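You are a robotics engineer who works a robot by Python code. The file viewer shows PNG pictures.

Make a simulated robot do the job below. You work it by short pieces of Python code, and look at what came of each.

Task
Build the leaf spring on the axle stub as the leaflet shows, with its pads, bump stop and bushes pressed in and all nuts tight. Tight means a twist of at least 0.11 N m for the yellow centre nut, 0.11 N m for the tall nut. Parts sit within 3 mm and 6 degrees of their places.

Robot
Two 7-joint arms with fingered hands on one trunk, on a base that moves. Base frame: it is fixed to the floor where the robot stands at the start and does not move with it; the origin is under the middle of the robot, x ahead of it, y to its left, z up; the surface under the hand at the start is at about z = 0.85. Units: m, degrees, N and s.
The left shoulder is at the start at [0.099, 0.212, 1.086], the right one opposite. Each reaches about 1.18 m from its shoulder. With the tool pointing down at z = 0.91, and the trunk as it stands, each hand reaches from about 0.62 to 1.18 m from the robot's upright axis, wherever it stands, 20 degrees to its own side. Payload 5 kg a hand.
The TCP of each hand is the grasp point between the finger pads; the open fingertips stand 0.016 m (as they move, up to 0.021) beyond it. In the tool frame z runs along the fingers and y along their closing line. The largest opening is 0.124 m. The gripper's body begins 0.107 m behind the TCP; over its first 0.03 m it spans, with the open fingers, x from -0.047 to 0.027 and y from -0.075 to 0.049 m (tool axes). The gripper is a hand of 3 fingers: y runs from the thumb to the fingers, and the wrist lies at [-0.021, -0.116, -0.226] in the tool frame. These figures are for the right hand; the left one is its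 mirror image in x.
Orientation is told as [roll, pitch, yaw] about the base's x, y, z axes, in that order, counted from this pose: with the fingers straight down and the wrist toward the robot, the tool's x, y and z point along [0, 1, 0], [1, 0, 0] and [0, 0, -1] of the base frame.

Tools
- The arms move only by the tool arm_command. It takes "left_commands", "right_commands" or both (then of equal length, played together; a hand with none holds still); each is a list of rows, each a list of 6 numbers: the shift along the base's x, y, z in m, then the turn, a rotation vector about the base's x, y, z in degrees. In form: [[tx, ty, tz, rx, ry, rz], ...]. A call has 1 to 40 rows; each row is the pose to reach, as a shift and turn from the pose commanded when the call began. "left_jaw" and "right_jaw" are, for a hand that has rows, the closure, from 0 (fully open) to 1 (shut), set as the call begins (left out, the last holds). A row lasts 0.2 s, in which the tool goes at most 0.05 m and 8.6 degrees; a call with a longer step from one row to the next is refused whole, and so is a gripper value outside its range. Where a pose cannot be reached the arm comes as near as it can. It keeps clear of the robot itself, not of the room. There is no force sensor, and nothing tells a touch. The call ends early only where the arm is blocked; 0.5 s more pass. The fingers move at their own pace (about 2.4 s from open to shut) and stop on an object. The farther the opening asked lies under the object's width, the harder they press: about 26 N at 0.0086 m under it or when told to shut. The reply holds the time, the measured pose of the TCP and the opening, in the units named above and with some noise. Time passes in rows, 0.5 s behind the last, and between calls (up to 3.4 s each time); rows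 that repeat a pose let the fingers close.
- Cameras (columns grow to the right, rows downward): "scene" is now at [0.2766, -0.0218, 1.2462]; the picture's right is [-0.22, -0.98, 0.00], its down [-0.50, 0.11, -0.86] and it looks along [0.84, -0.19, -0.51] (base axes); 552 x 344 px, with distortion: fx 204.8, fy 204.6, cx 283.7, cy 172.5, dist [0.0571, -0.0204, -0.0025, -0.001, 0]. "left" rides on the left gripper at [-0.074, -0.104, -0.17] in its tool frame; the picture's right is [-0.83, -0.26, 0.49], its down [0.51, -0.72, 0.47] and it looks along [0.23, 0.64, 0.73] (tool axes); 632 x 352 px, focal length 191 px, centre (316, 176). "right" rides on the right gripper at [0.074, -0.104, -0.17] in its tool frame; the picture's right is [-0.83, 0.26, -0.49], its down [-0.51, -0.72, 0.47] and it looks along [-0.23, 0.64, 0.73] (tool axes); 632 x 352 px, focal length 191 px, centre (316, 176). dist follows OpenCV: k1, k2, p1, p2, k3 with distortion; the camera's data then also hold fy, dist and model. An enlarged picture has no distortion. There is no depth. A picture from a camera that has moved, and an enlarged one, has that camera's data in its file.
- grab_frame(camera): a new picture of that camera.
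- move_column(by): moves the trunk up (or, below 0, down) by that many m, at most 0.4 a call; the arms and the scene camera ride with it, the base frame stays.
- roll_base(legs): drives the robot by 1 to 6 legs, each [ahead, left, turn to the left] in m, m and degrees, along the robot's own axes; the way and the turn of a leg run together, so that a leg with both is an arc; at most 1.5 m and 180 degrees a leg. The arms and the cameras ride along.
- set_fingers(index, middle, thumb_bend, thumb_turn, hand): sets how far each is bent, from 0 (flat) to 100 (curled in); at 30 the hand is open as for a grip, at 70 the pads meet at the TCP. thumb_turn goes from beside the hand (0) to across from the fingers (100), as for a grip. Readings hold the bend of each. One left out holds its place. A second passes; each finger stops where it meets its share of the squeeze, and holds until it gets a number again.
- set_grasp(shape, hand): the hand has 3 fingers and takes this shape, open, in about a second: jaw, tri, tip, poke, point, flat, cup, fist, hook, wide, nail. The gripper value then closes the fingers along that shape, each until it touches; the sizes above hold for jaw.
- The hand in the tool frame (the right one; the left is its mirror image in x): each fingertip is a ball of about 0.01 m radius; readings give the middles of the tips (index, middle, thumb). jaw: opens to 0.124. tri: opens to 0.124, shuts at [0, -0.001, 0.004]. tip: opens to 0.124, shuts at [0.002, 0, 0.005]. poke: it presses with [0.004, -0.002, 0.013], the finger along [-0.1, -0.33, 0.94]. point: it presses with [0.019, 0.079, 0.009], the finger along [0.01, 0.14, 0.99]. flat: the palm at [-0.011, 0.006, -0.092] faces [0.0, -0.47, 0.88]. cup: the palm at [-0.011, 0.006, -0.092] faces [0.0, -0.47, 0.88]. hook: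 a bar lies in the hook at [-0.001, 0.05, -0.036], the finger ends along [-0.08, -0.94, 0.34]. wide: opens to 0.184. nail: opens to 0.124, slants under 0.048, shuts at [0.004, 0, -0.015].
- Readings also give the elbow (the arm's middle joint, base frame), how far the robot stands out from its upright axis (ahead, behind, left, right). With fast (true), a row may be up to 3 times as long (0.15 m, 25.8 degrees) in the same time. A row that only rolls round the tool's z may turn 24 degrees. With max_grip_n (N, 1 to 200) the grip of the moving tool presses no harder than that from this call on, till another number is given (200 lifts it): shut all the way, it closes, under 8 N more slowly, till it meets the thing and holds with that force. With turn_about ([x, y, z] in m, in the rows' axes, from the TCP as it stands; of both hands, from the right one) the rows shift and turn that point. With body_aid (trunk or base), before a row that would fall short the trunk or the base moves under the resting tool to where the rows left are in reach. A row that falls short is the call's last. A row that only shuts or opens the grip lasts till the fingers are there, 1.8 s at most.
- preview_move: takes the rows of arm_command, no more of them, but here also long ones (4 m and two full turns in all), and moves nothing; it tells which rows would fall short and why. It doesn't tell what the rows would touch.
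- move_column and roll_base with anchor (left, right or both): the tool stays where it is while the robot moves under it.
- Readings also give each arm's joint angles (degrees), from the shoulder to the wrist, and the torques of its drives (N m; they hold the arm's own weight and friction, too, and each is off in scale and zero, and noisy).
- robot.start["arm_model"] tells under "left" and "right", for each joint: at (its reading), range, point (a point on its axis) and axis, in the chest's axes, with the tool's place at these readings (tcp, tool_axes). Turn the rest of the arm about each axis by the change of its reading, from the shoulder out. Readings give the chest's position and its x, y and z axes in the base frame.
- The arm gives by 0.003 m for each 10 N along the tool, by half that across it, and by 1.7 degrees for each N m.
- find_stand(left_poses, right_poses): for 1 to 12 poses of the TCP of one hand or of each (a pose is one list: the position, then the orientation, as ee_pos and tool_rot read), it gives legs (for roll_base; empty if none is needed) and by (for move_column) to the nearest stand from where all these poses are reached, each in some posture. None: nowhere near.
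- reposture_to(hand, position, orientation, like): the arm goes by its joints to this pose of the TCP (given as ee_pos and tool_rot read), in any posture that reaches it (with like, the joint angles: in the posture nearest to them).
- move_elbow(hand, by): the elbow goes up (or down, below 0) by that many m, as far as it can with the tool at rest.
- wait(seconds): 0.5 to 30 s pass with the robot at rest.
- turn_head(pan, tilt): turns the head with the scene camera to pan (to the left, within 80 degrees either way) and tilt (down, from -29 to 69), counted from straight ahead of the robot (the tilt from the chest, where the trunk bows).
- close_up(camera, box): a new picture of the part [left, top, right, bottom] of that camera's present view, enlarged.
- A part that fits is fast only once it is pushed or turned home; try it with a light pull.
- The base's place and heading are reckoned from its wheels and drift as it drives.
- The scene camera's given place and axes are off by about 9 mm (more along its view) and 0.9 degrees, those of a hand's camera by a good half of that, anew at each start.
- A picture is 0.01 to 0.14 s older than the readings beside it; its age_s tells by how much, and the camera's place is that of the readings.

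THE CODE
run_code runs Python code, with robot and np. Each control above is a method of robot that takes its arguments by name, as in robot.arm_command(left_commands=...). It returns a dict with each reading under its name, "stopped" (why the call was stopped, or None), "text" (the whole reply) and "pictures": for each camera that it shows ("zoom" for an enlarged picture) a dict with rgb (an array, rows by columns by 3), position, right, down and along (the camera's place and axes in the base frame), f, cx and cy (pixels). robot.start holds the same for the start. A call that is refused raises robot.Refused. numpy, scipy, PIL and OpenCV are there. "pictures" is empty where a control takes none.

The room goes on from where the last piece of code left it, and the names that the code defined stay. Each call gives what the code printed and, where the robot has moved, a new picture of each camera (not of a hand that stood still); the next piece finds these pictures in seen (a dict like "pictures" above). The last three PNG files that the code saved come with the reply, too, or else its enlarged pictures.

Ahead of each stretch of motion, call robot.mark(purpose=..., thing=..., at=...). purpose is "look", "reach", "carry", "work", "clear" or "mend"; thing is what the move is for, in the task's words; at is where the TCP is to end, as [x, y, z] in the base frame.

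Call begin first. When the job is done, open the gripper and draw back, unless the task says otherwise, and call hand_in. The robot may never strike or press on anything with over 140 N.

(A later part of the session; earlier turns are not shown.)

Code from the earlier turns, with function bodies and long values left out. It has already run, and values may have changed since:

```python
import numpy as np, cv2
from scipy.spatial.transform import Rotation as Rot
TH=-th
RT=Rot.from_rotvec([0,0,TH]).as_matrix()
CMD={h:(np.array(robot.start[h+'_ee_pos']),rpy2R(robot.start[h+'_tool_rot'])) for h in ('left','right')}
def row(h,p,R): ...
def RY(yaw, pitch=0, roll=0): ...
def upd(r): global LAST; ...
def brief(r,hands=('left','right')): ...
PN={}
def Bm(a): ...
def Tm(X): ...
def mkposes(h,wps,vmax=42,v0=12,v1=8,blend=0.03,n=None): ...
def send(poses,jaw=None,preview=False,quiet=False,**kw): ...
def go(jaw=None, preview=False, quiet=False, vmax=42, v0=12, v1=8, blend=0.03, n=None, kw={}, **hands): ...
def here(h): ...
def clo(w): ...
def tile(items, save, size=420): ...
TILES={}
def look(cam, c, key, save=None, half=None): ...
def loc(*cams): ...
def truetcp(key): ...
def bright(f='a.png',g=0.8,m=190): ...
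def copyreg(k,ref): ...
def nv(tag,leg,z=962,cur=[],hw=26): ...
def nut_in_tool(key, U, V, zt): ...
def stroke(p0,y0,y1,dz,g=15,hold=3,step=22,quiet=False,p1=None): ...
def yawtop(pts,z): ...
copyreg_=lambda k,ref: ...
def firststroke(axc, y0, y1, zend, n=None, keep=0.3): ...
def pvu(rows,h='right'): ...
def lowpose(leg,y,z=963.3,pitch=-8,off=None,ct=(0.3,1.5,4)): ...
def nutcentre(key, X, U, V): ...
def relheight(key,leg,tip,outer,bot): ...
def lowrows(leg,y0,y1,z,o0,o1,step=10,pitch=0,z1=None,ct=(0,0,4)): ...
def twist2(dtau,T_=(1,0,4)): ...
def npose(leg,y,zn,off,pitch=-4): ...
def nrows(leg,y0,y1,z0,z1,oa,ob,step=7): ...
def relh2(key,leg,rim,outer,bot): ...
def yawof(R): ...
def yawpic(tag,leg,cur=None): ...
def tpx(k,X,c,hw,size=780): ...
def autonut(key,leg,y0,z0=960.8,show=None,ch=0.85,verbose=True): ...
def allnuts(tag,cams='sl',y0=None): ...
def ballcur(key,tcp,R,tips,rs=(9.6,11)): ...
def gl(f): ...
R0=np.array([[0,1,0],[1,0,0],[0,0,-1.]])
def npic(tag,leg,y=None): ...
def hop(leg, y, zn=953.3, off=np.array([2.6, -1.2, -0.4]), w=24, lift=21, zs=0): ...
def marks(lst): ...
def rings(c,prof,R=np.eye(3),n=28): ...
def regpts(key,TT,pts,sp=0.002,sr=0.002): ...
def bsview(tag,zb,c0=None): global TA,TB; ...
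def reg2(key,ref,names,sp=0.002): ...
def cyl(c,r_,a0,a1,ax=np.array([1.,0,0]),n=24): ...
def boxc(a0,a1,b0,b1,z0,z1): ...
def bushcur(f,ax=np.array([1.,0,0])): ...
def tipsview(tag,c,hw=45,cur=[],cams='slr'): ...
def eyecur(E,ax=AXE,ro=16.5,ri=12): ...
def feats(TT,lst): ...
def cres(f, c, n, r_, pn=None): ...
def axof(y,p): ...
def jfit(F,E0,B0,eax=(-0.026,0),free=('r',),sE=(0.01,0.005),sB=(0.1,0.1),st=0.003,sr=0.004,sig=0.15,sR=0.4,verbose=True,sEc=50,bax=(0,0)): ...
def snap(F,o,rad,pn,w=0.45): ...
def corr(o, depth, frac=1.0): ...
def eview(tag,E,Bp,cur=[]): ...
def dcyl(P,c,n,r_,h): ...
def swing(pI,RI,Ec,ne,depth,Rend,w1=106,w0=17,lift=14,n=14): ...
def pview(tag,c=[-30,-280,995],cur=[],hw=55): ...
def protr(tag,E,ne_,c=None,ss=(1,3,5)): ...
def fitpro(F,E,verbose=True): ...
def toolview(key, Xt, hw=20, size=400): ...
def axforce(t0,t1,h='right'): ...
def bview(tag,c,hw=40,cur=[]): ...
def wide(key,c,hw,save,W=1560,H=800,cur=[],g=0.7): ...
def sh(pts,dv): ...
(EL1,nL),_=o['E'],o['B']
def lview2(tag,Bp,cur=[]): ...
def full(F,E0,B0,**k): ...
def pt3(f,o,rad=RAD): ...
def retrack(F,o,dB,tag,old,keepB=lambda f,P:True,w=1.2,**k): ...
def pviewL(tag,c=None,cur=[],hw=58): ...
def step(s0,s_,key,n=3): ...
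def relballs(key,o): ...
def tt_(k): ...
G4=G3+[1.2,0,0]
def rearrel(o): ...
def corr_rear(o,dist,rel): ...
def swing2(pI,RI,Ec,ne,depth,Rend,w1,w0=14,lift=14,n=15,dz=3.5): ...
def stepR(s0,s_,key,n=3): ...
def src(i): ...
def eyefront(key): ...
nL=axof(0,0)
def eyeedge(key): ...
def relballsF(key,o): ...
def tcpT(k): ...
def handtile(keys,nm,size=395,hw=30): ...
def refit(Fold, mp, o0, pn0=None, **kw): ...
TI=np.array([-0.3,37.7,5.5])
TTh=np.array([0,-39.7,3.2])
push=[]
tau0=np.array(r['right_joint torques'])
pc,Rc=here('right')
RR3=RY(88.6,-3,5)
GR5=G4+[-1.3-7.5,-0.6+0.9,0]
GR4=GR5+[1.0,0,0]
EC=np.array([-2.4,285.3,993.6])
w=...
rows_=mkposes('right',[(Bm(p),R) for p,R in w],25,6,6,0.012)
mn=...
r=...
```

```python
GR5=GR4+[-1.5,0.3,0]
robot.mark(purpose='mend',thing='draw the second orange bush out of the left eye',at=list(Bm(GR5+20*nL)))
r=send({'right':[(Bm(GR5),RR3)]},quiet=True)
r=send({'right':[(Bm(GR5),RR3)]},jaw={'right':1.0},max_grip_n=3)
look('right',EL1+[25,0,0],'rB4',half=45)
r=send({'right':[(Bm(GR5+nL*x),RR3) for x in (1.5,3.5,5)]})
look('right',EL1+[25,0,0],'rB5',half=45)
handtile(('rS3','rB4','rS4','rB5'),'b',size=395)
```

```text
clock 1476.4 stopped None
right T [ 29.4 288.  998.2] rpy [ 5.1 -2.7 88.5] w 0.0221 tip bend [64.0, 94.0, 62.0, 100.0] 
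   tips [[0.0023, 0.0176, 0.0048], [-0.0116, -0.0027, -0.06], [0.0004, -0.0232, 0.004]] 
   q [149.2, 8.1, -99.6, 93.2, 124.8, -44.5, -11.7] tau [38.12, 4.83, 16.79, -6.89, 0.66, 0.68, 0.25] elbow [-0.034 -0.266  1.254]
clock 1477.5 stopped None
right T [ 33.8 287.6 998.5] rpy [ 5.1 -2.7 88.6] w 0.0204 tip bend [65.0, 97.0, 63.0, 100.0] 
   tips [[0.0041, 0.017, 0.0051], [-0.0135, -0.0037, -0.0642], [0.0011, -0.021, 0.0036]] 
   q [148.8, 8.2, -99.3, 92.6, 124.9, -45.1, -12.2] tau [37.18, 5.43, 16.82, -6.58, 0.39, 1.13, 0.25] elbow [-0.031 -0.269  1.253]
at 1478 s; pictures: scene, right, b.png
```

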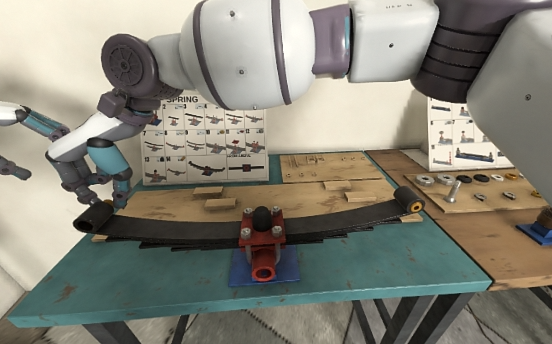

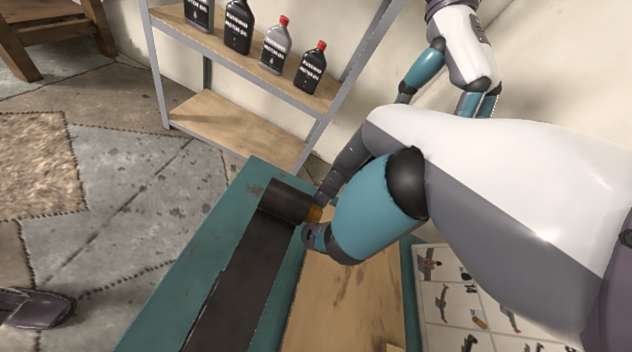

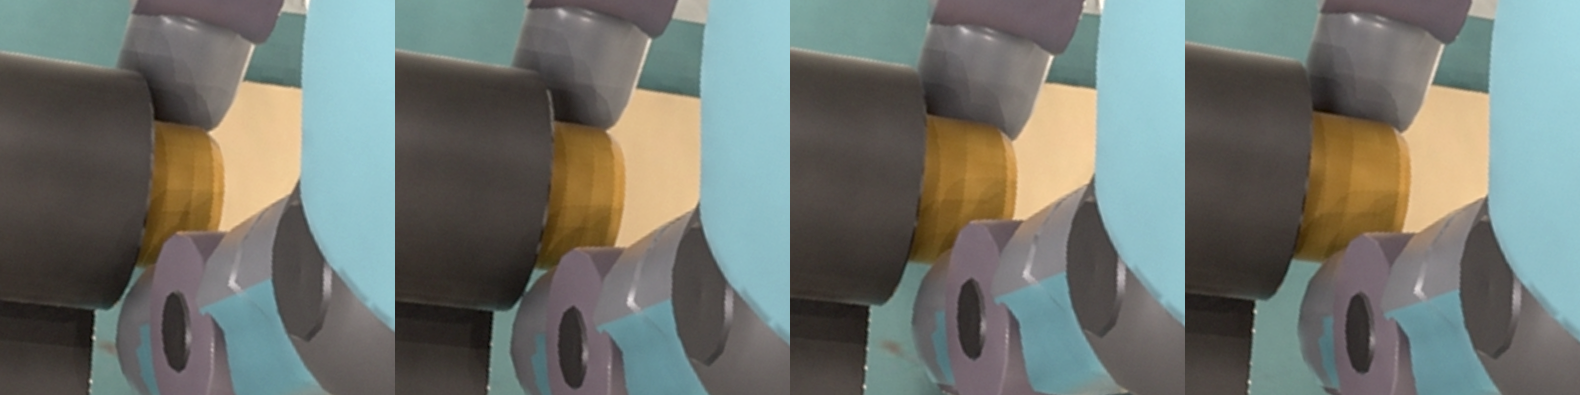

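```python
r=send({'right':[(Bm(GR5+nL*x+[0,-0.3,0]),RR3) for x in (8,12,16,19,20)]})
look('right',EL1+[30,0,0],'rB6',half=45)
ok=r['right_gripper_width']>0.0115
if ok:
    r=send({'right':[(Bm(GR5+nL*x+[0,-0.3,0]),RR3) for x in (20,20,17,11,5,1.5)]},jaw={'right':clo(29)})
look('right',EL1+[30,0,0],'rB7',half=50); look('left',EL1+[22,0,0],'lB7',half=42); copyreg('lB7','lS8')
handtile(('rB6','rB7','rS6'),'b',size=520,hw=34); wide('lB7',EL1+[18,0,0],48,'c',H=600)
```

```text
clock 1478.7 stopped None
right T [ 48.3 288.1 998.3] rpy [ 5.1 -2.7 88.6] w 0.0207 tip bend [65.0, 97.0, 63.0, 100.0] 
   tips [[0.0041, 0.017, 0.0051], [-0.0125, -0.004, -0.0657], [0.0, -0.0214, 0.004]] 
   q [148.7, 7.8, -99.3, 90.2, 126.1, -46.2, -14.4] tau [38.04, 6.42, 16.39, -6.63, 0.42, 1.25, 0.05] elbow [-0.029 -0.266  1.25 ]
clock 1481.2 stopped None
right T [ 29.2 288.6 998. ] rpy [ 5.1 -2.7 88.6] w 0.0304 tip bend [60.0, 93.0, 60.0, 100.0] 
   tips [[0.0021, 0.0234, 0.0051], [-0.0134, -0.0044, -0.0569], [-0.0005, -0.0247, 0.0026]] 
   q [149.5, 8.2, -99.4, 93.0, 125.0, -44.8, -11.8] tau [38.23, 4.07, 16.13, -7.5, 0.47, 1.02, 0.09] elbow [-0.033 -0.27   1.251]
at 1481 s; pictures: scene, right, b.png, c.png
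```

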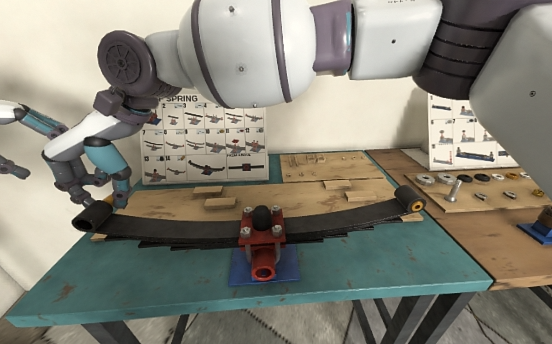

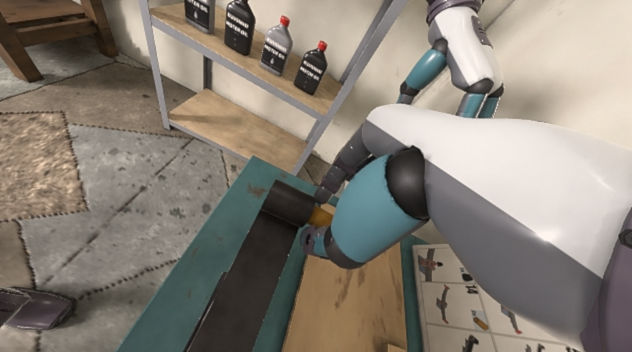

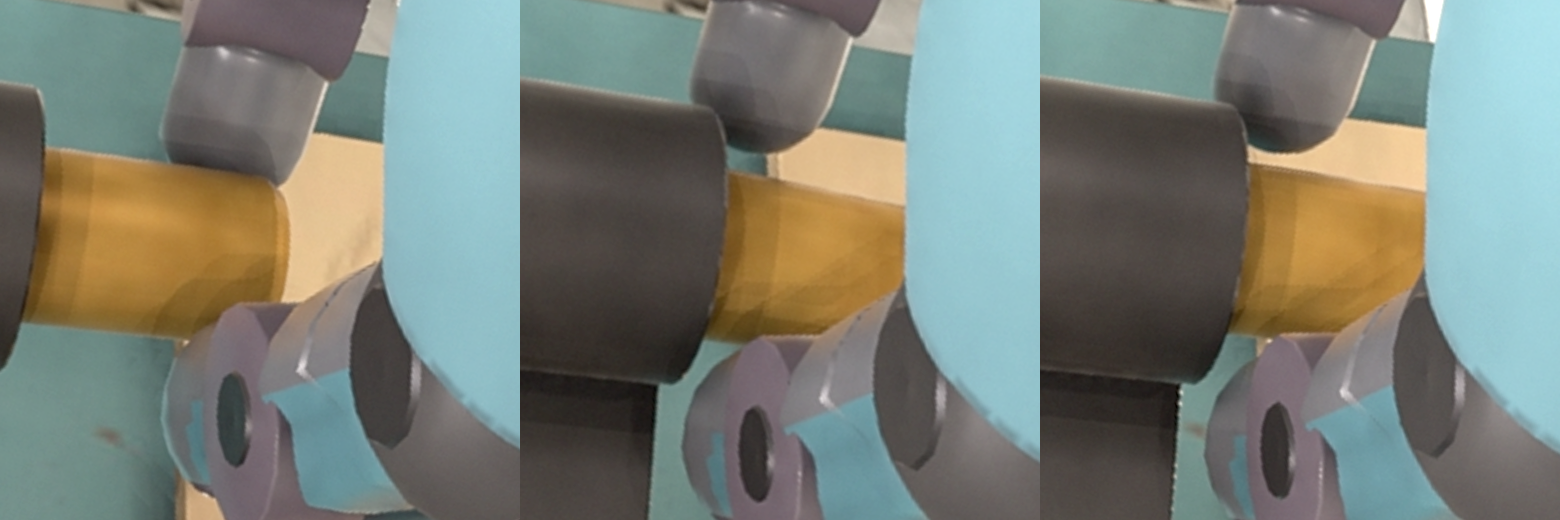

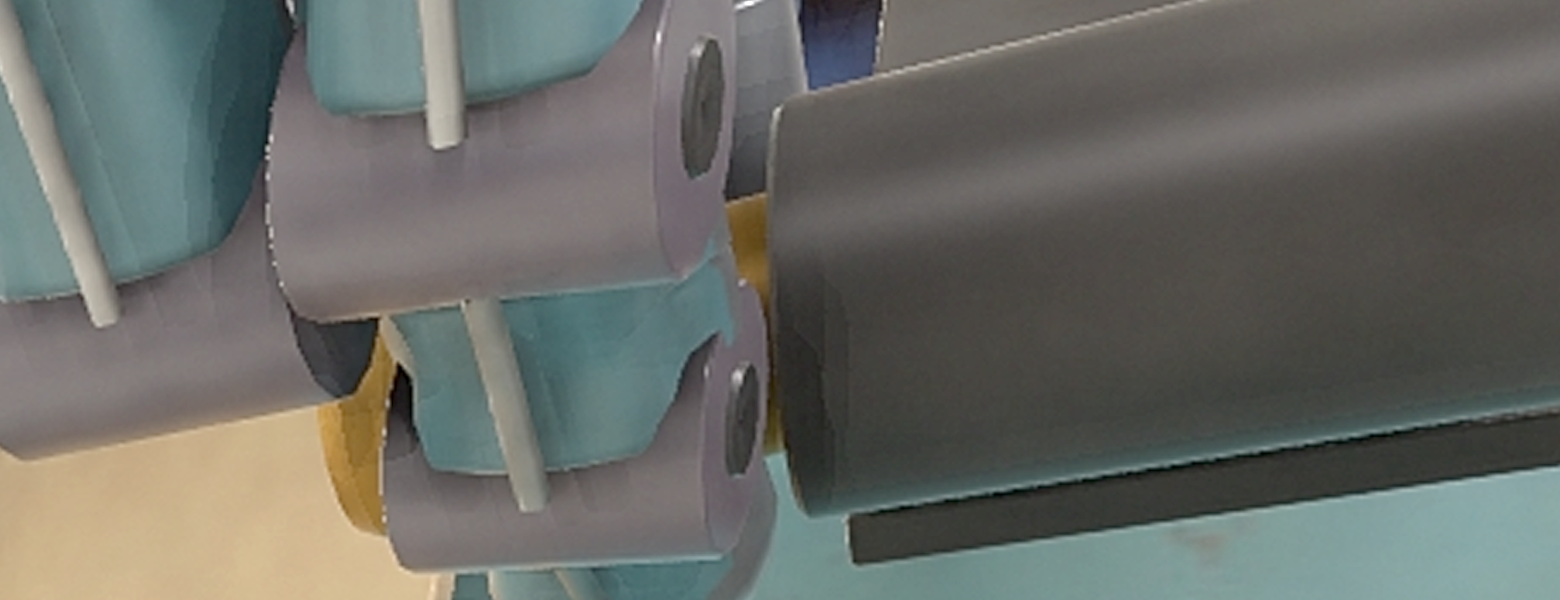

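```python
GR6=GR5+nL*2.8+[0,-0.5,-0.8]
r=send({'right':[(Bm(GR6),RR3)]},quiet=True)
r=send({'right':[(Bm(GR6),RR3)]},jaw={'right':1.0},max_grip_n=9)
r=send({'right':[(Bm(GR6+nL*x),RR3) for x in (0,2,6,12,18,22)]})
loc('scene'); look('scene',EL1+[30,0,0],'sB8',half=30); look('right',EL1+[30,0,0],'rB8',half=55); look('left',EL1+[22,0,0],'lB8',half=46); copyreg('lB8','lS8')
tile([(k,EL1+[22,0,0],42,[]) for k in ('sB8','rB8')],'a',size=780); bright('a.png'); TA=dict(TILES)
TC,dv=wide('lB8',EL1+[18,0,0],55,'c',H=700)
```

```text
clock 1483.4 stopped None
right T [ 31.6 288.3 998.3] rpy [ 5.1 -2.7 88.6] w 0.0173 tip bend [65.0, 97.0, 63.0, 100.0] 
   tips [[0.0024, 0.0159, 0.0046], [-0.0139, -0.0045, -0.0647], [0.0007, -0.0209, 0.0035]] 
   q [149.3, 8.2, -99.3, 92.8, 125.0, -45.0, -12.1] tau [37.35, 4.94, 15.97, -6.64, 0.46, 0.84, -0.08] elbow [-0.031 -0.266  1.251]
clock 1485.6 stopped None
right T [ 53.8 285.7 996.9] rpy [ 5.1 -2.7 88.6] w 0.0168 tip bend [65.0, 100.0, 63.0, 100.0] 
   tips [[0.0024, 0.0159, 0.0046], [-0.013, -0.0026, -0.0711], [0.0007, -0.0209, 0.0035]] 
   q [147.5, 7.8, -98.8, 89.6, 125.3, -46.8, -14.7] tau [39.7, 4.35, 17.24, -7.24, 0.63, 1.09, 0.1] elbow [-0.029 -0.264  1.243]
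autoreg [('scene', 45)]
at 1486 s; pictures: scene, right, a.png, c.png
```

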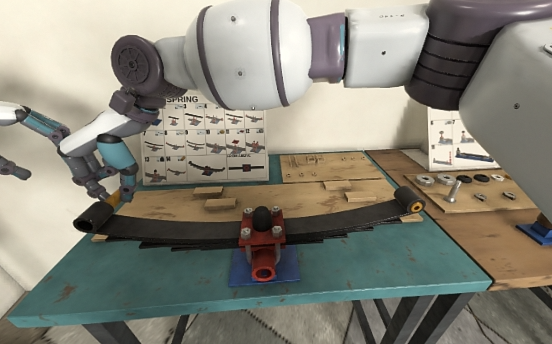

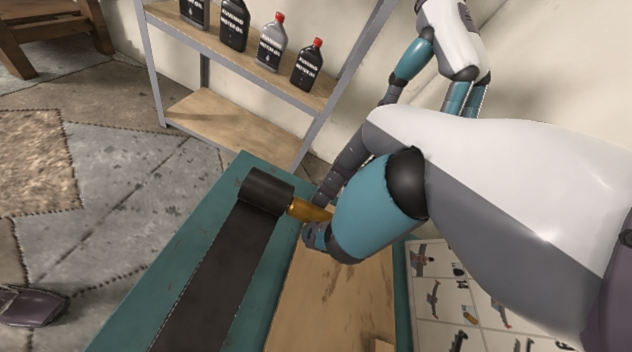

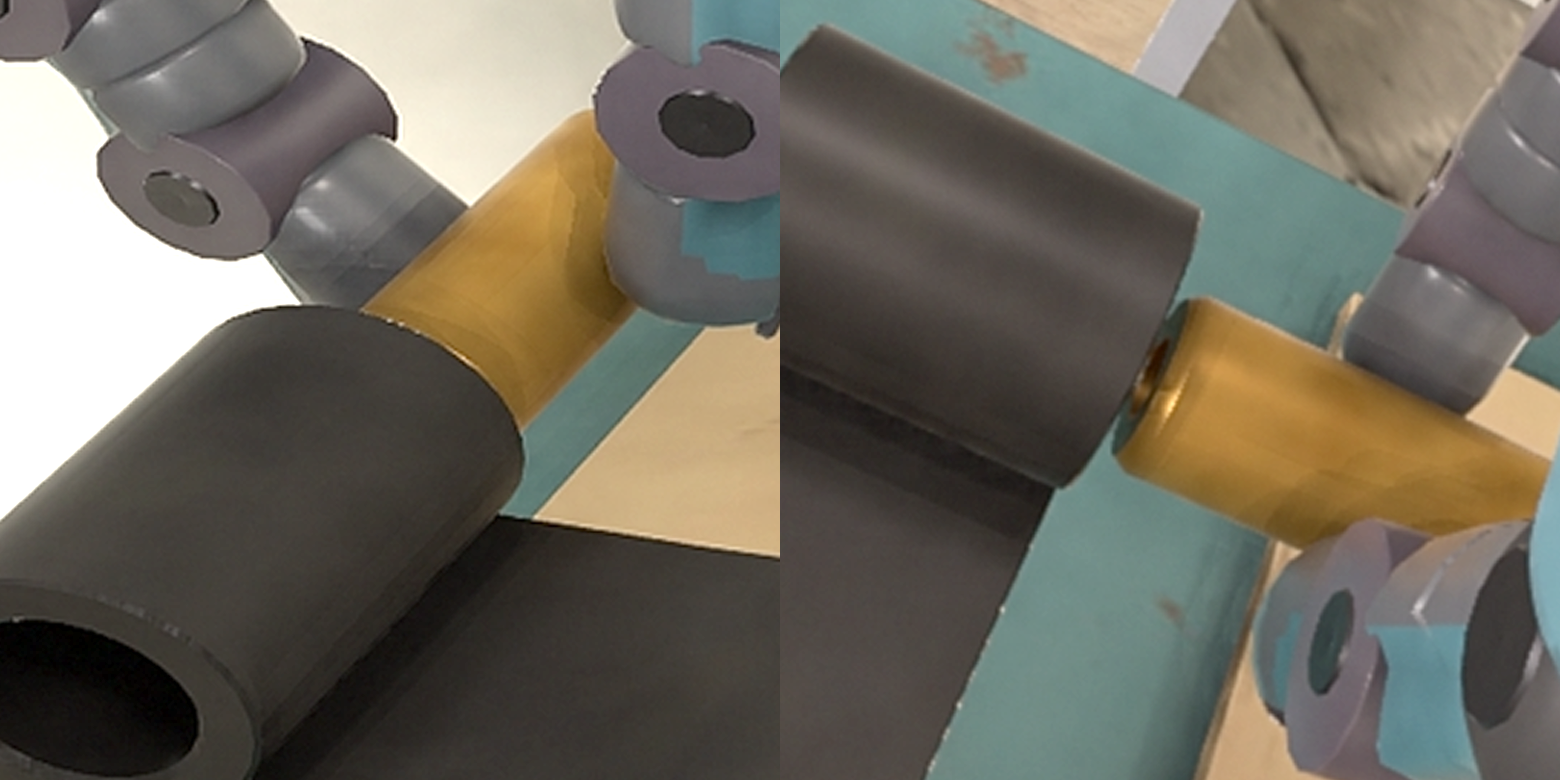

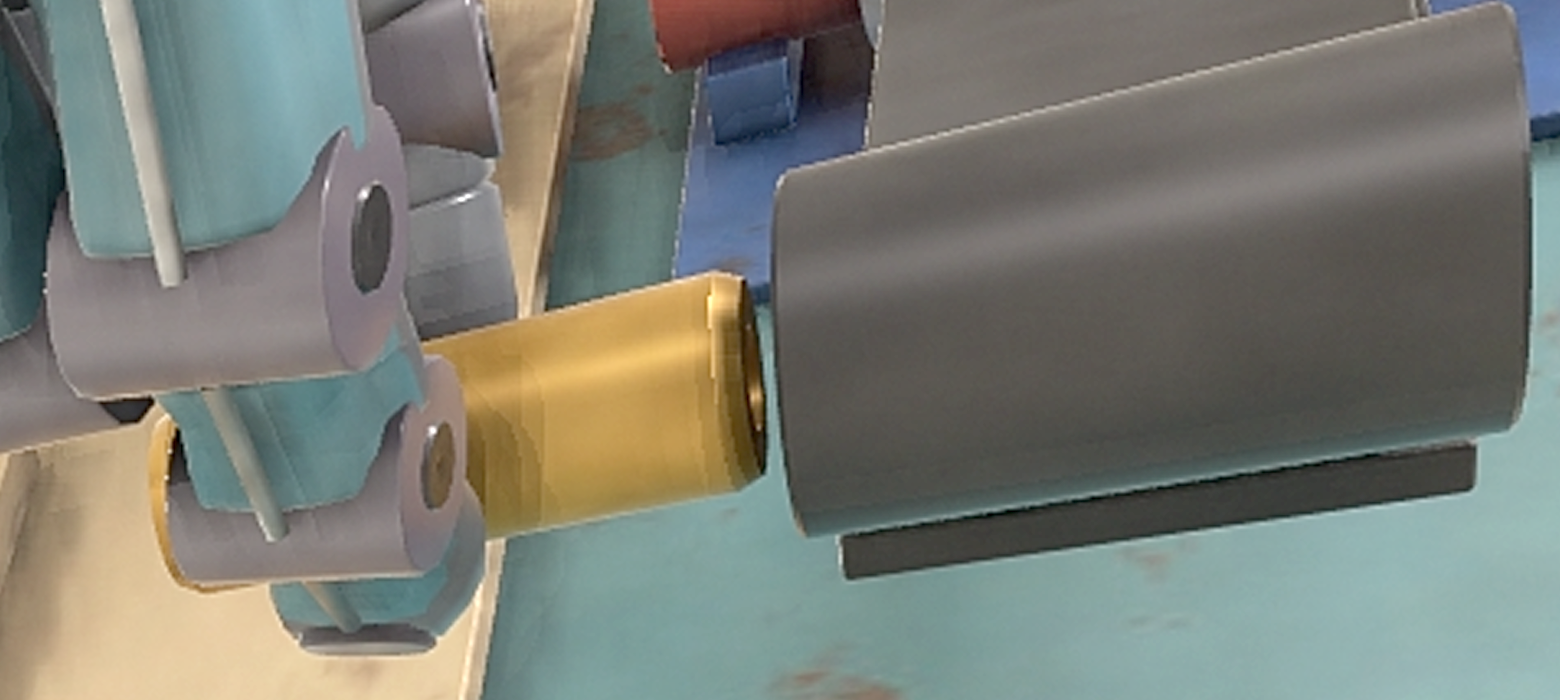

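```python
FS=feats(TA,[('E','c',21.5,'Ro',[(250,313),(320,305),(400,324),(470,365),(515,415),(524,460),(1198,225),(1185,275),(1125,400),(1090,460)]),('E','s',0,'Ro',[(180,355),(100,427),(20,502),(500,515),(860,43),(1000,109),(1180,195)]),
 ('E','c',-21.5,'Ro',[(30,580),(120,598),(200,642),(805,45),(790,62)]),
 ('B','s',0,'rb',[(400,273),(480,193),(540,137),(545,404),(580,367),(615,330),(1240,312),(1320,349),(1500,433),(1160,484),(1220,511),(1280,538)]),('B','c',-25,'rf',[(1186,318),(1165,385),(1135,432)])])
FL=feats(TC,[('E','s',0,'Ro',sh([(820,162),(1000,118),(1250,58),(1470,8),(840,531),(1000,506),(1250,468),(1480,434)],dv)),('E','c',21.7,'Ro',sh([(773,300),(776,210),(786,450)],dv)),('E','c',-21.7,'Ro',sh([(1531,200),(1527,350)],dv)),
 ('B','s',0,'rb',sh([(450,335),(560,309),(680,280),(520,533),(620,514),(710,496),(230,586)],dv)),('B','c',-25,'rf',sh([(766,400),(761,330),(766,450)],dv)),('B','c',25,'rf',sh([(149,460),(152,510)],dv))])
kwf=dict(sR=0.05,sEc=1.5,st=0.004,sr=0.002,free=('l','r'),eax=(0,0),sE=(0.004,0.003),bax=(0,-0.05))
oB,FB,pn=full(FS+FL,np.array([-0.7,284.5,993.]),np.array([50,284.5,991.7]),**kwf)
for q in pn: PN[q]=pn[q]
tt=truetcp('rB8'); pc,Rc=here('right'); RcT=RT.T@Rc
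BC_=RcT.T@(oB['B'][0]-tt); BN_=RcT.T@oB['B'][1]; print('true-cmd',(tt-pc).round(1),'bush in hand',BC_.round(1),BN_.round(3))
```

```text
eye [ -1.4  282.94 994.13] [1.    0.001 0.002] bush [ 50.6  282.57 991.35] [ 1.     0.014 -0.016] {'Ro': np.float64(16.74), 'Ri': np.float64(10.7), 'rb': np.float64(10.44), 'rf': np.float64(9.23), 'rh': np.float64(4.8)}
tip depth, off b, off z, yaw, pitch [98.98 -0.11 -3.3   0.75 -1.  ] +- [0.18 0.3  0.24 0.35 0.29] rms 0.099 max 0.2
cam [-1.9 -2.5 -0.6] [0.09 0.2  0.12]
cam [ 1.7 -1.5 -0.8] [ 0.02  0.07 -0.09]
true-cmd [ 0.4 -1.9 -1.3] bush in hand [ 3.6 -1.9  4.2] [-0.997  0.038 -0.069]
at 1486 s; pictures: none, as the robot has not moved
```

```python
def aimR(Rg,target):
    n_=RT.T@Rg@BN_; v=np.cross(n_,target); ang=np.arcsin(np.linalg.norm(v)); return Rot.from_rotvec(RT@v/np.linalg.norm(v)*ang).as_matrix()@Rg
RFL=aimR(RY(270,24,0),np.array([-1.,0,0])); print((Rot.from_matrix(RFL@R0.T).as_euler('xyz',degrees=True)-[0,0,np.degrees(TH)]).round(1))
BcT=np.array([-58.,285.3,993.6]); pF=BcT-RT.T@RFL@BC_; print(pF)
w=[(pc+[5,0,8],Rc),(pc+[6,0,42],RY(100,-1,4)),([10,286,1046],RY(180,10,2)),(pF+[-6,0,44],RY(255,22,0)),(pF+[-4,0,16],RFL),(pF,RFL)]
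rows_=mkposes('right',[(Bm(p),R) for p,R in w],25,5,4,0.012); mn=[]
for p,R in rows_:
    Rt=RT.T@R; c_=Tm(p)+Rt@BC_; n_=Rt@BN_
    mn.append(round(float(min(dcyl(c_+n_*s,EC,nL,16.7,22)-10.4 for s in np.linspace(-19,19,9))),1))
print(mn); pvu(rows_+[(Bm(pF+[28,0,0]),RFL)])
```

```text
[  3.   24.1 -92.4]
[-61.943  282.0522 996.4781]
[3.7, 6.4, 8.3, 16.4, 19.9, 19.3, 18.9, 18.7, 18.7, 19.0, 19.3, 19.6, 19.8, 19.9, 19.9, 19.9, 19.9, 20.0, 20.2, 20.7, 21.1, 21.5, 21.5, 21.2, 20.8, 20.5, 20.2, 19.9, 19.6, 19.2, 18.9, 18.6, 18.4, 18.2, 18.0, 18.1, 18.8, 20.2, 22.1, 17.6, 11.1, 7.9, 5.1, 4.2]
Traceback (most recent call last):
  File "code699", line 10, in <module>
    print(mn); pvu(rows_+[(Bm(pF+[28,0,0]),RFL)])
               ~~~^^^^^^^^^^^^^^^^^^^^^^^^^^^^^^^
  File "code384", line 9, in pvu
    r=robot.preview_move(**{h+'_commands':[[float(v) for v in x] for x in L_]}); print(len(rows),r['text'].split('\n')[0]); return 'every row' in r['text']
Refused: the rows must be a list of 1 to 40 entries
at 1486 s; pictures: none, as the robot has not moved
```

```python
rows_=mkposes('right',[(Bm(p),R) for p,R in w],33,6,5,0.012); print(len(rows_))
steps=[np.degrees(Rot.from_matrix(b[1]@a[1].T).magnitude()) for a,b in zip([CMD['right']]+rows_[:-1],rows_)]; print(max(steps))
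def send2(rows,h='right',**kw):
    L_=[np.array(row(h,*q),float) for q in rows]; prev=np.zeros(3)
    for x in L_:
        v=x[3:]; n_=np.linalg.norm(v)
        if n_>1:
            alt=v*(n_-360)/n_
            if np.linalg.norm(alt-prev)<np.linalg.norm(v-prev): x[3:]=alt
        prev=x[3:].copy()
    r=upd(robot.arm_command(**{h+'_commands':[[float(v) for v in x] for x in L_]},**kw)); CMD[h]=rows[-1]
    e=np.linalg.norm(np.array(r[h+'_ee_pos'])-rows[-1][0])
    if r['stopped'] or e>0.006: print('!!',e,r['stopped'],r['text'][:600])
    brief(r,[h]); return r
if len(rows_)<40 and pvu(rows_+[(Bm(pF+[28,0,0]),RFL)]):
    robot.mark(purpose='carry',thing='second orange bush, turned end for end',at=list(Bm(pF)))
    r=send2(rows_)
    loc('scene'); look('scene',EL1+[-40,0,0],'sC1',half=36); look('right',EL1+[-35,0,0],'rC1',half=55); look('left',EL1+[-25,0,0],'lC1',half=52); copyreg('lC1','lS8')
    tile([(k,EL1+[-35,0,0],46,[]) for k in ('sC1','rC1')],'a',size=780); bright('a.png'); TA=dict(TILES)
    TC,dv=wide('lC1',EL1+[-28,0,0],60,'c',H=700)
```

```text
35
5.91956873298955
36 every row is in reach
clock 1493.1 stopped None
right T [-62.5 283.3 995.9] rpy [  3.1  23.9 -92.6] w 0.0163 tip bend [65.0, 100.0, 64.0, 100.0] 
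   tips [[0.0024, 0.0159, 0.0046], [-0.013, -0.0026, -0.0711], [-0.0005, -0.021, 0.0031]] 
   q [151.0, -7.1, -89.3, 94.7, 114.4, -99.1, -165.4] tau [32.96, 8.76, 15.46, -6.64, -0.28, -0.62, 0.07] elbow [-0.046 -0.136  1.267]
autoreg [('scene', 41)]
at 1493 s; pictures: scene, right, a.png, c.png
```

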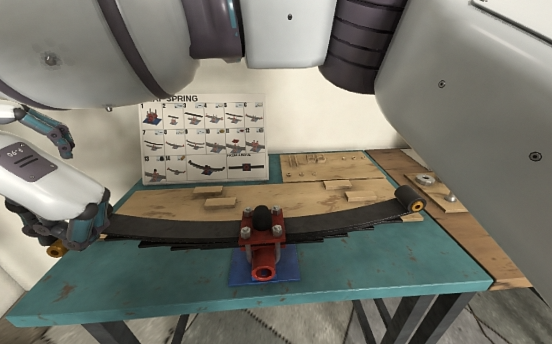

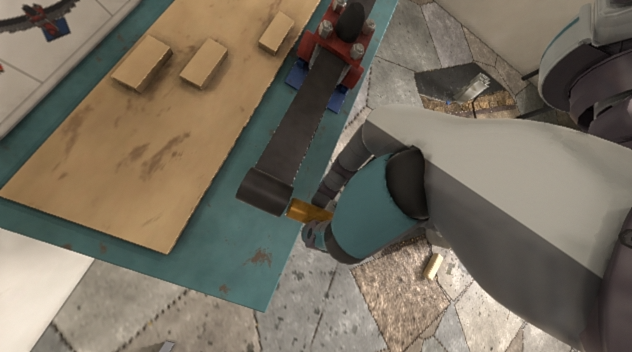

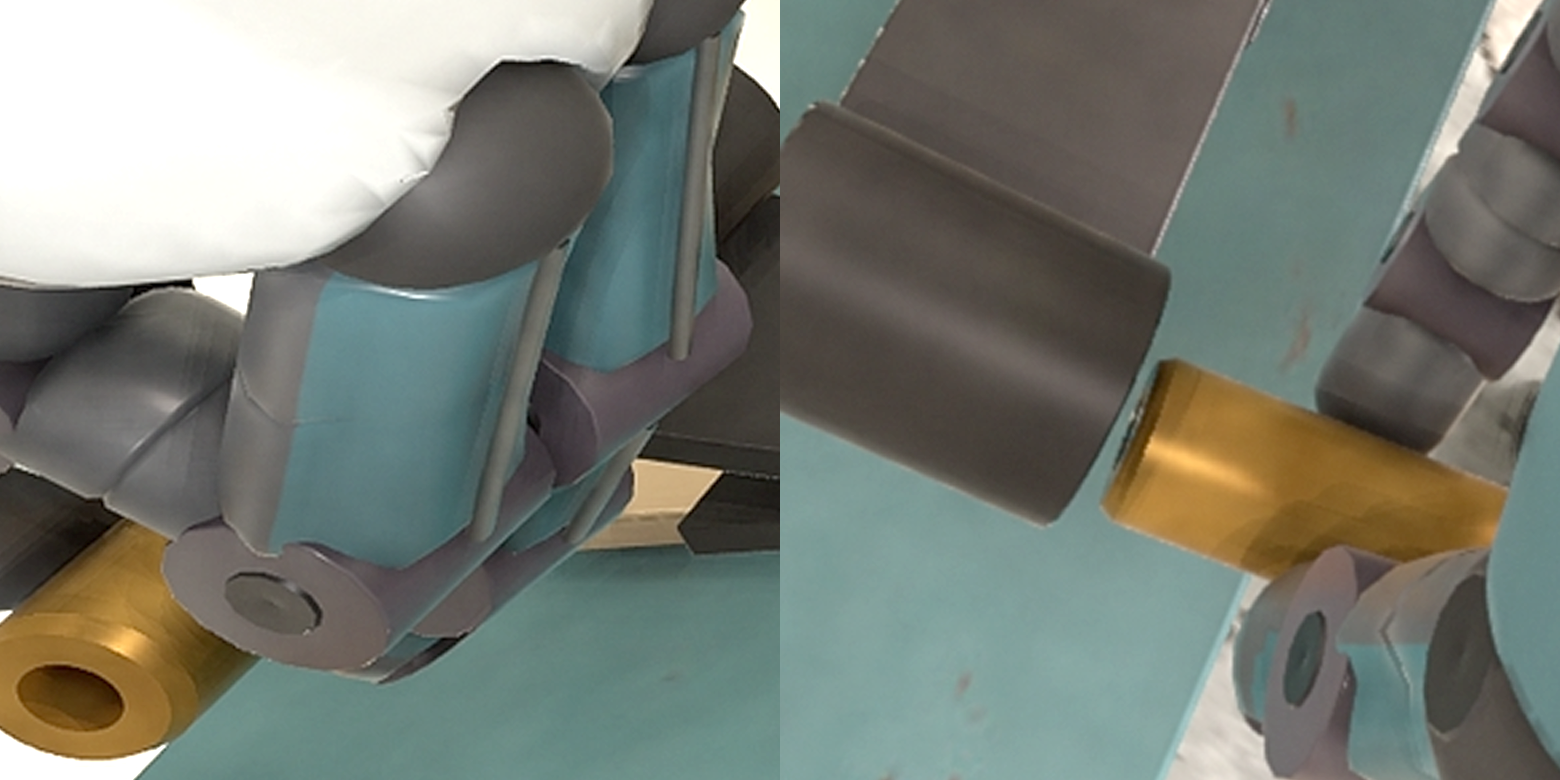

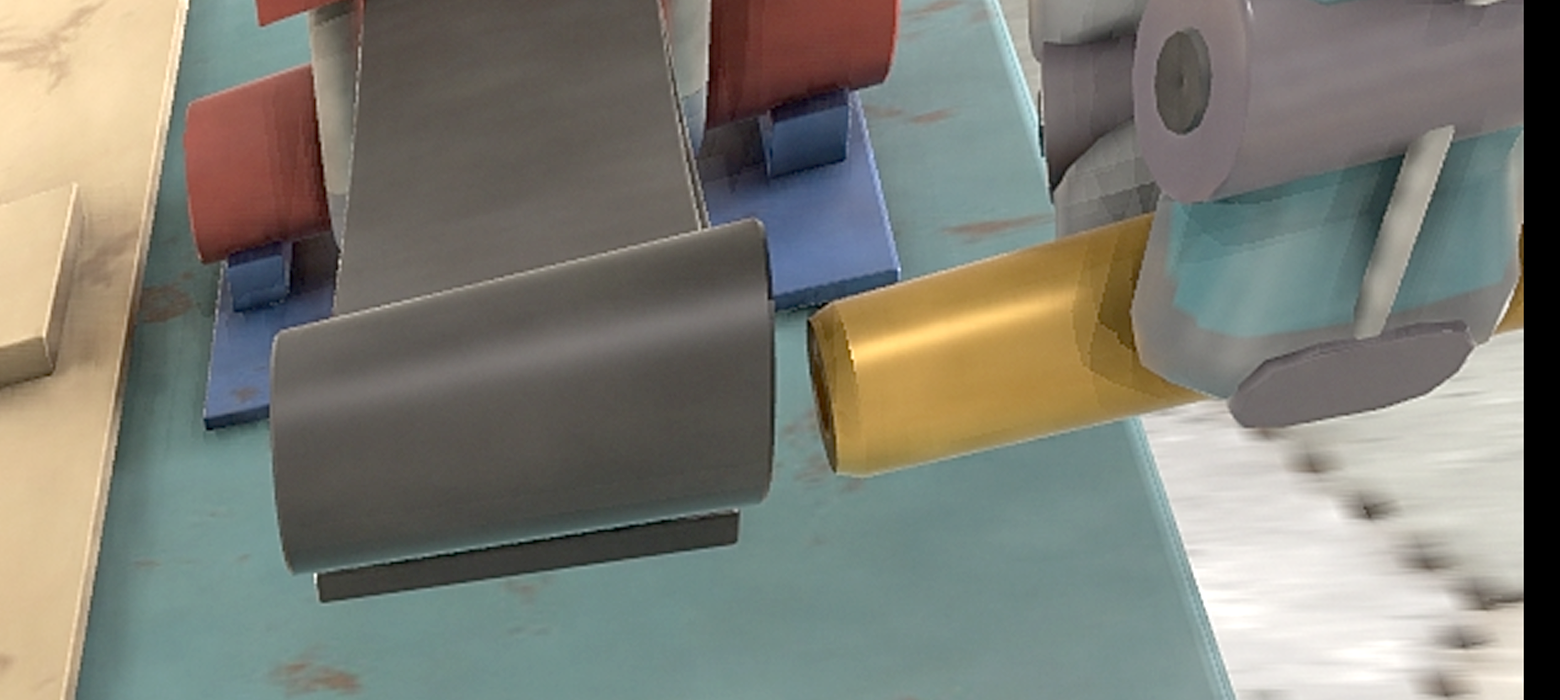

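```python
FS=feats(TA,[('B','c',-25,'rf',[(10,650),(70,640),(130,660),(168,700),(160,740),(90,759),(20,742)]),('B','s',0,'rb',[(40,592),(100,540),(200,708),(240,668)]),
 ('E','c',-21.5,'Ro',[(1168,285),(1155,335),(1115,430),(1075,500)]),('E','s',0,'Ro',[(800,422),(900,464),(1020,515)]),('E','c',21.5,'Ro',[(800,122),(785,148)]),
 ('B','s',0,'rb',[(1210,371),(1290,404),(1470,478),(1150,533),(1200,551),(1250,570)]),('B','c',25,'rf',[(1150,378),(1128,420),(1108,480)])])
FL=feats(TC,[('E','s',0,'Ro',sh([(310,323),(450,290),(600,255),(730,225),(330,569),(480,545),(620,523),(740,505)],dv)),('E','c',21.7,'Ro',sh([(272,420),(273,360),(281,520)],dv)),('E','c',-21.7,'Ro',sh([(775,340),(773,440)],dv)),
 ('B','s',0,'rb',sh([(870,290),(1000,255),(1120,223),(900,469),(1020,441),(1160,409)],dv)),('B','c',25,'rf',sh([(808,345),(812,385),(822,435)],dv))])
kwf=dict(sR=0.05,sEc=1.5,st=0.004,sr=0.002,free=('l','r'),eax=(0,0),sE=(0.004,0.003),bax=(0,-0.05))
oC,FC,pn=full(FS+FL,np.array([-1.4,284,993.]),np.array([-55,284,993]),**kwf)
for q in pn: PN[q]=pn[q]
tt=truetcp('rC1'); pc,Rc=here('right'); RcT=RT.T@Rc
print('true-cmd',(tt-pc).round(1),'bush in hand',(RcT.T@(oC['B'][0]-tt)).round(1),(RcT.T@-oC['B'][1]).round(3))
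```

```text
eye [ -0.59 284.4  993.92] [ 1.     0.004 -0.   ] bush [-52.28 285.86 991.68] [ 0.994  0.057 -0.088] {'Ro': np.float64(16.55), 'Ri': np.float64(10.7), 'rb': np.float64(10.25), 'rf': np.float64(9.25), 'rh': np.float64(4.8)}
tip depth, off b, off z, yaw, pitch [-4.81  2.99 -4.45  3.05 -5.05] +- [0.16 0.19 0.2  0.46 0.46] rms 0.146 max 0.64
cam [ 1.1 -4.4 -3.3] [0.09 0.21 0.08]
cam [ 1.9 -0.7 -8. ] [ 0.01  0.02 -0.01]
true-cmd [ 3.2 -0.2 -6.3] bush in hand [ 6.3 -4.5  0.7] [-0.984  0.053 -0.172]
at 1493 s; pictures: none, as the robot has not moved
```

```python
handtile(('rB8','rC1'),'b',size=780,hw=40)
for q in pn: print(q,np.round(pn[q]*1000,1))
E_,ne_=oC['E']; B_,nb_=oC['B']
cur=cyl(E_,16.7,-22,22,ax=ne_,n=40)+cyl(B_,10.4,-23.2,23.2,ax=nb_,n=30)
look('scene',EL1+[-55,0,0],'sC2',half=40); copyreg('sC2','sC1')
tile([(k,EL1+[-45,0,0],50,cur) for k in ('sC2','rC1')],'a',size=780); bright('a.png')
wide('lC1',EL1+[-28,0,0],60,'c',H=700,cur=cur)
```

```text
left@1493.1 [-0.7 -4.5 -3.3  1.6  3.7  1.4]
right@1493.1 [ 1.4 -1.3 -8.   0.1  0.3 -0.2]
at 1493 s; pictures: b.png, a.png, c.png
```

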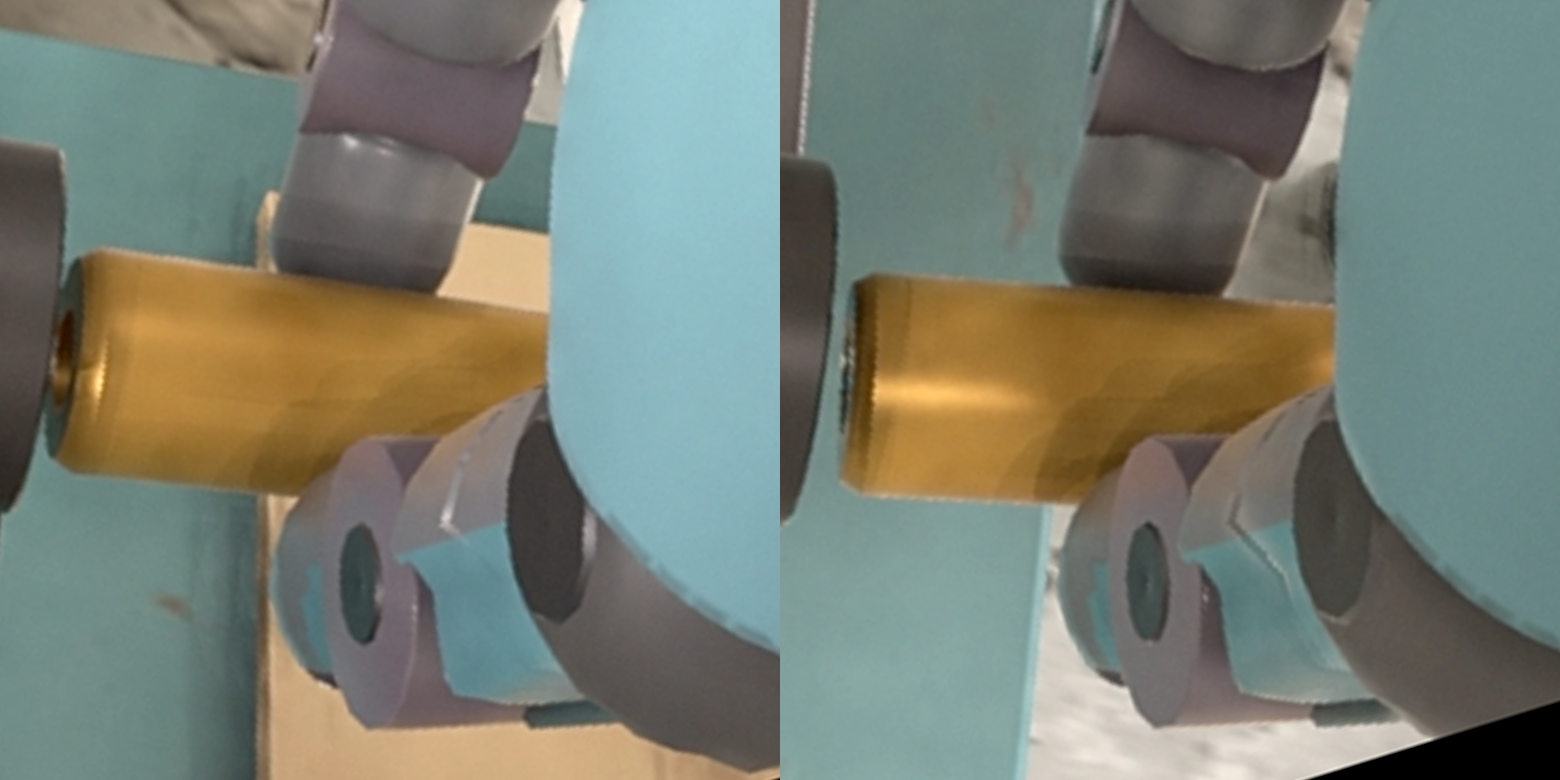

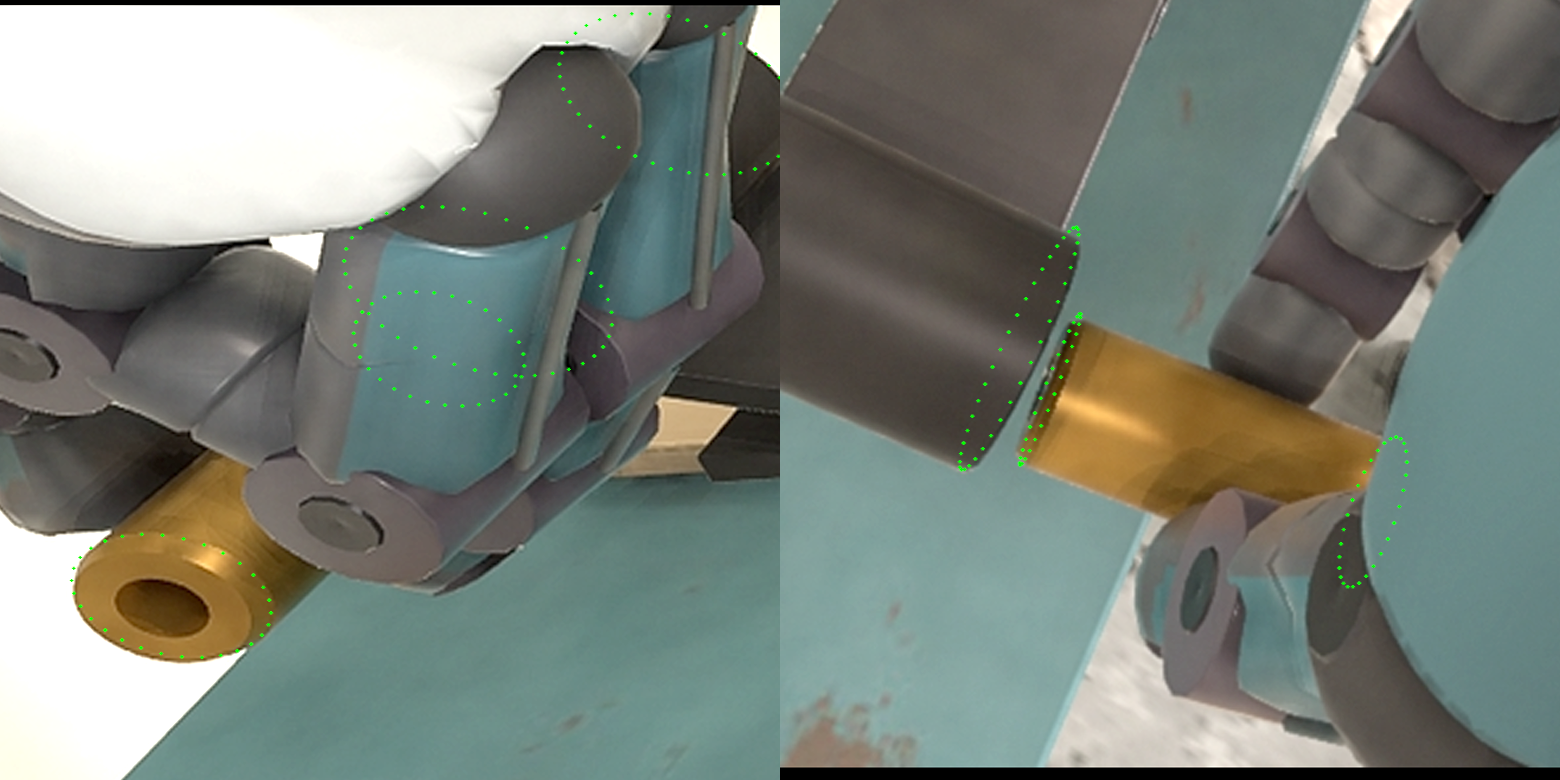

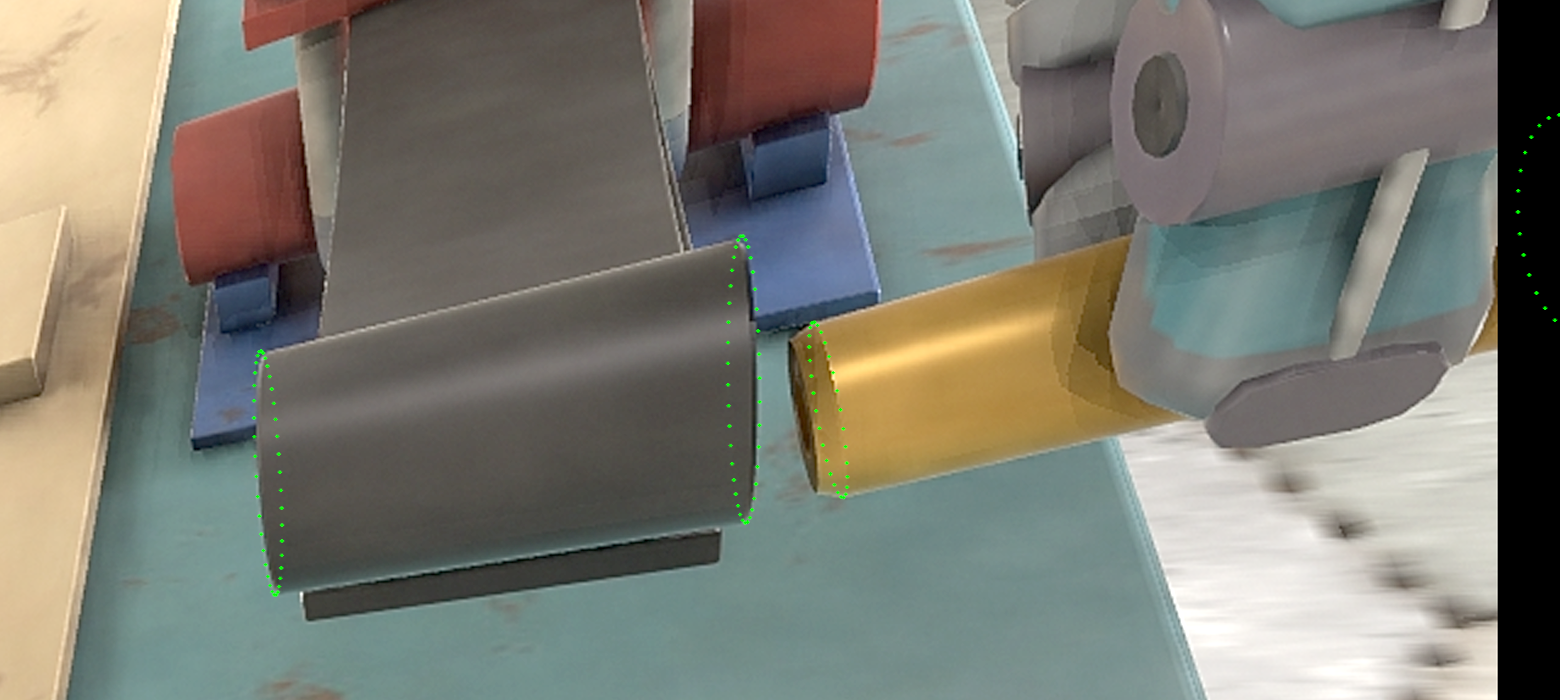

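```python
BREL=-(RT.T@Rc@BC_)
p2,R2=corr(oC,-2.5); print(p2,pc,(Rot.from_matrix(R2@R0.T).as_euler('xyz',degrees=True)-[0,0,np.degrees(TH)]).round(1))
rows_=mkposes('right',[(Bm(p2),R2)],8,4,3)
def meas(tag,a0=-35):
    look('right',EL1+[a0,0,0],'r'+tag,half=55); look('left',EL1+[a0+12,0,0],'l'+tag,half=46); copyreg('l'+tag,'lC1'); loc('scene'); look('scene',EL1+[a0-20,0,0],'s'+tag,half=36)
    tile([('s'+tag,EL1+[a0-30,0,0],34,[]),('r'+tag,EL1+[a0+8,0,0],42,[])],'a',size=780); bright('a.png'); Ta=dict(TILES)
    Tc,dv=wide('l'+tag,EL1+[a0+12,0,0],48,'c',H=700); return Ta,Tc,dv
if pvu(rows_+[(Bm(p2+[22,0,0]),R2)]):
    r=send({'right':rows_}); TA,TC,dv=meas('C3'); handtile(('rC1','rC3'),'b',size=600,hw=40)
```

```text
[-60.1641 280.6188 998.3591] [-61.943  282.0522 996.4781] [  8.5  24.3 -93.2]
6 every row is in reach
clock 1494.4 stopped None
right T [-60.2 283.5 999.5] rpy [  8.6  24.3 -92.9] w 0.0163 tip bend [65.0, 100.0, 64.0, 100.0] 
   tips [[0.0024, 0.0159, 0.0046], [-0.013, -0.0026, -0.0711], [-0.0005, -0.021, 0.0031]] 
   q [152.8, -7.6, -89.9, 96.5, 112.0, -98.3, -160.5] tau [30.84, 10.97, 15.31, -7.42, -0.3, -0.98, 0.1] elbow [-0.052 -0.138  1.278]
autoreg [('scene', 40)]
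at 1494 s; pictures: scene, right, a.png, c.png, b.png
```

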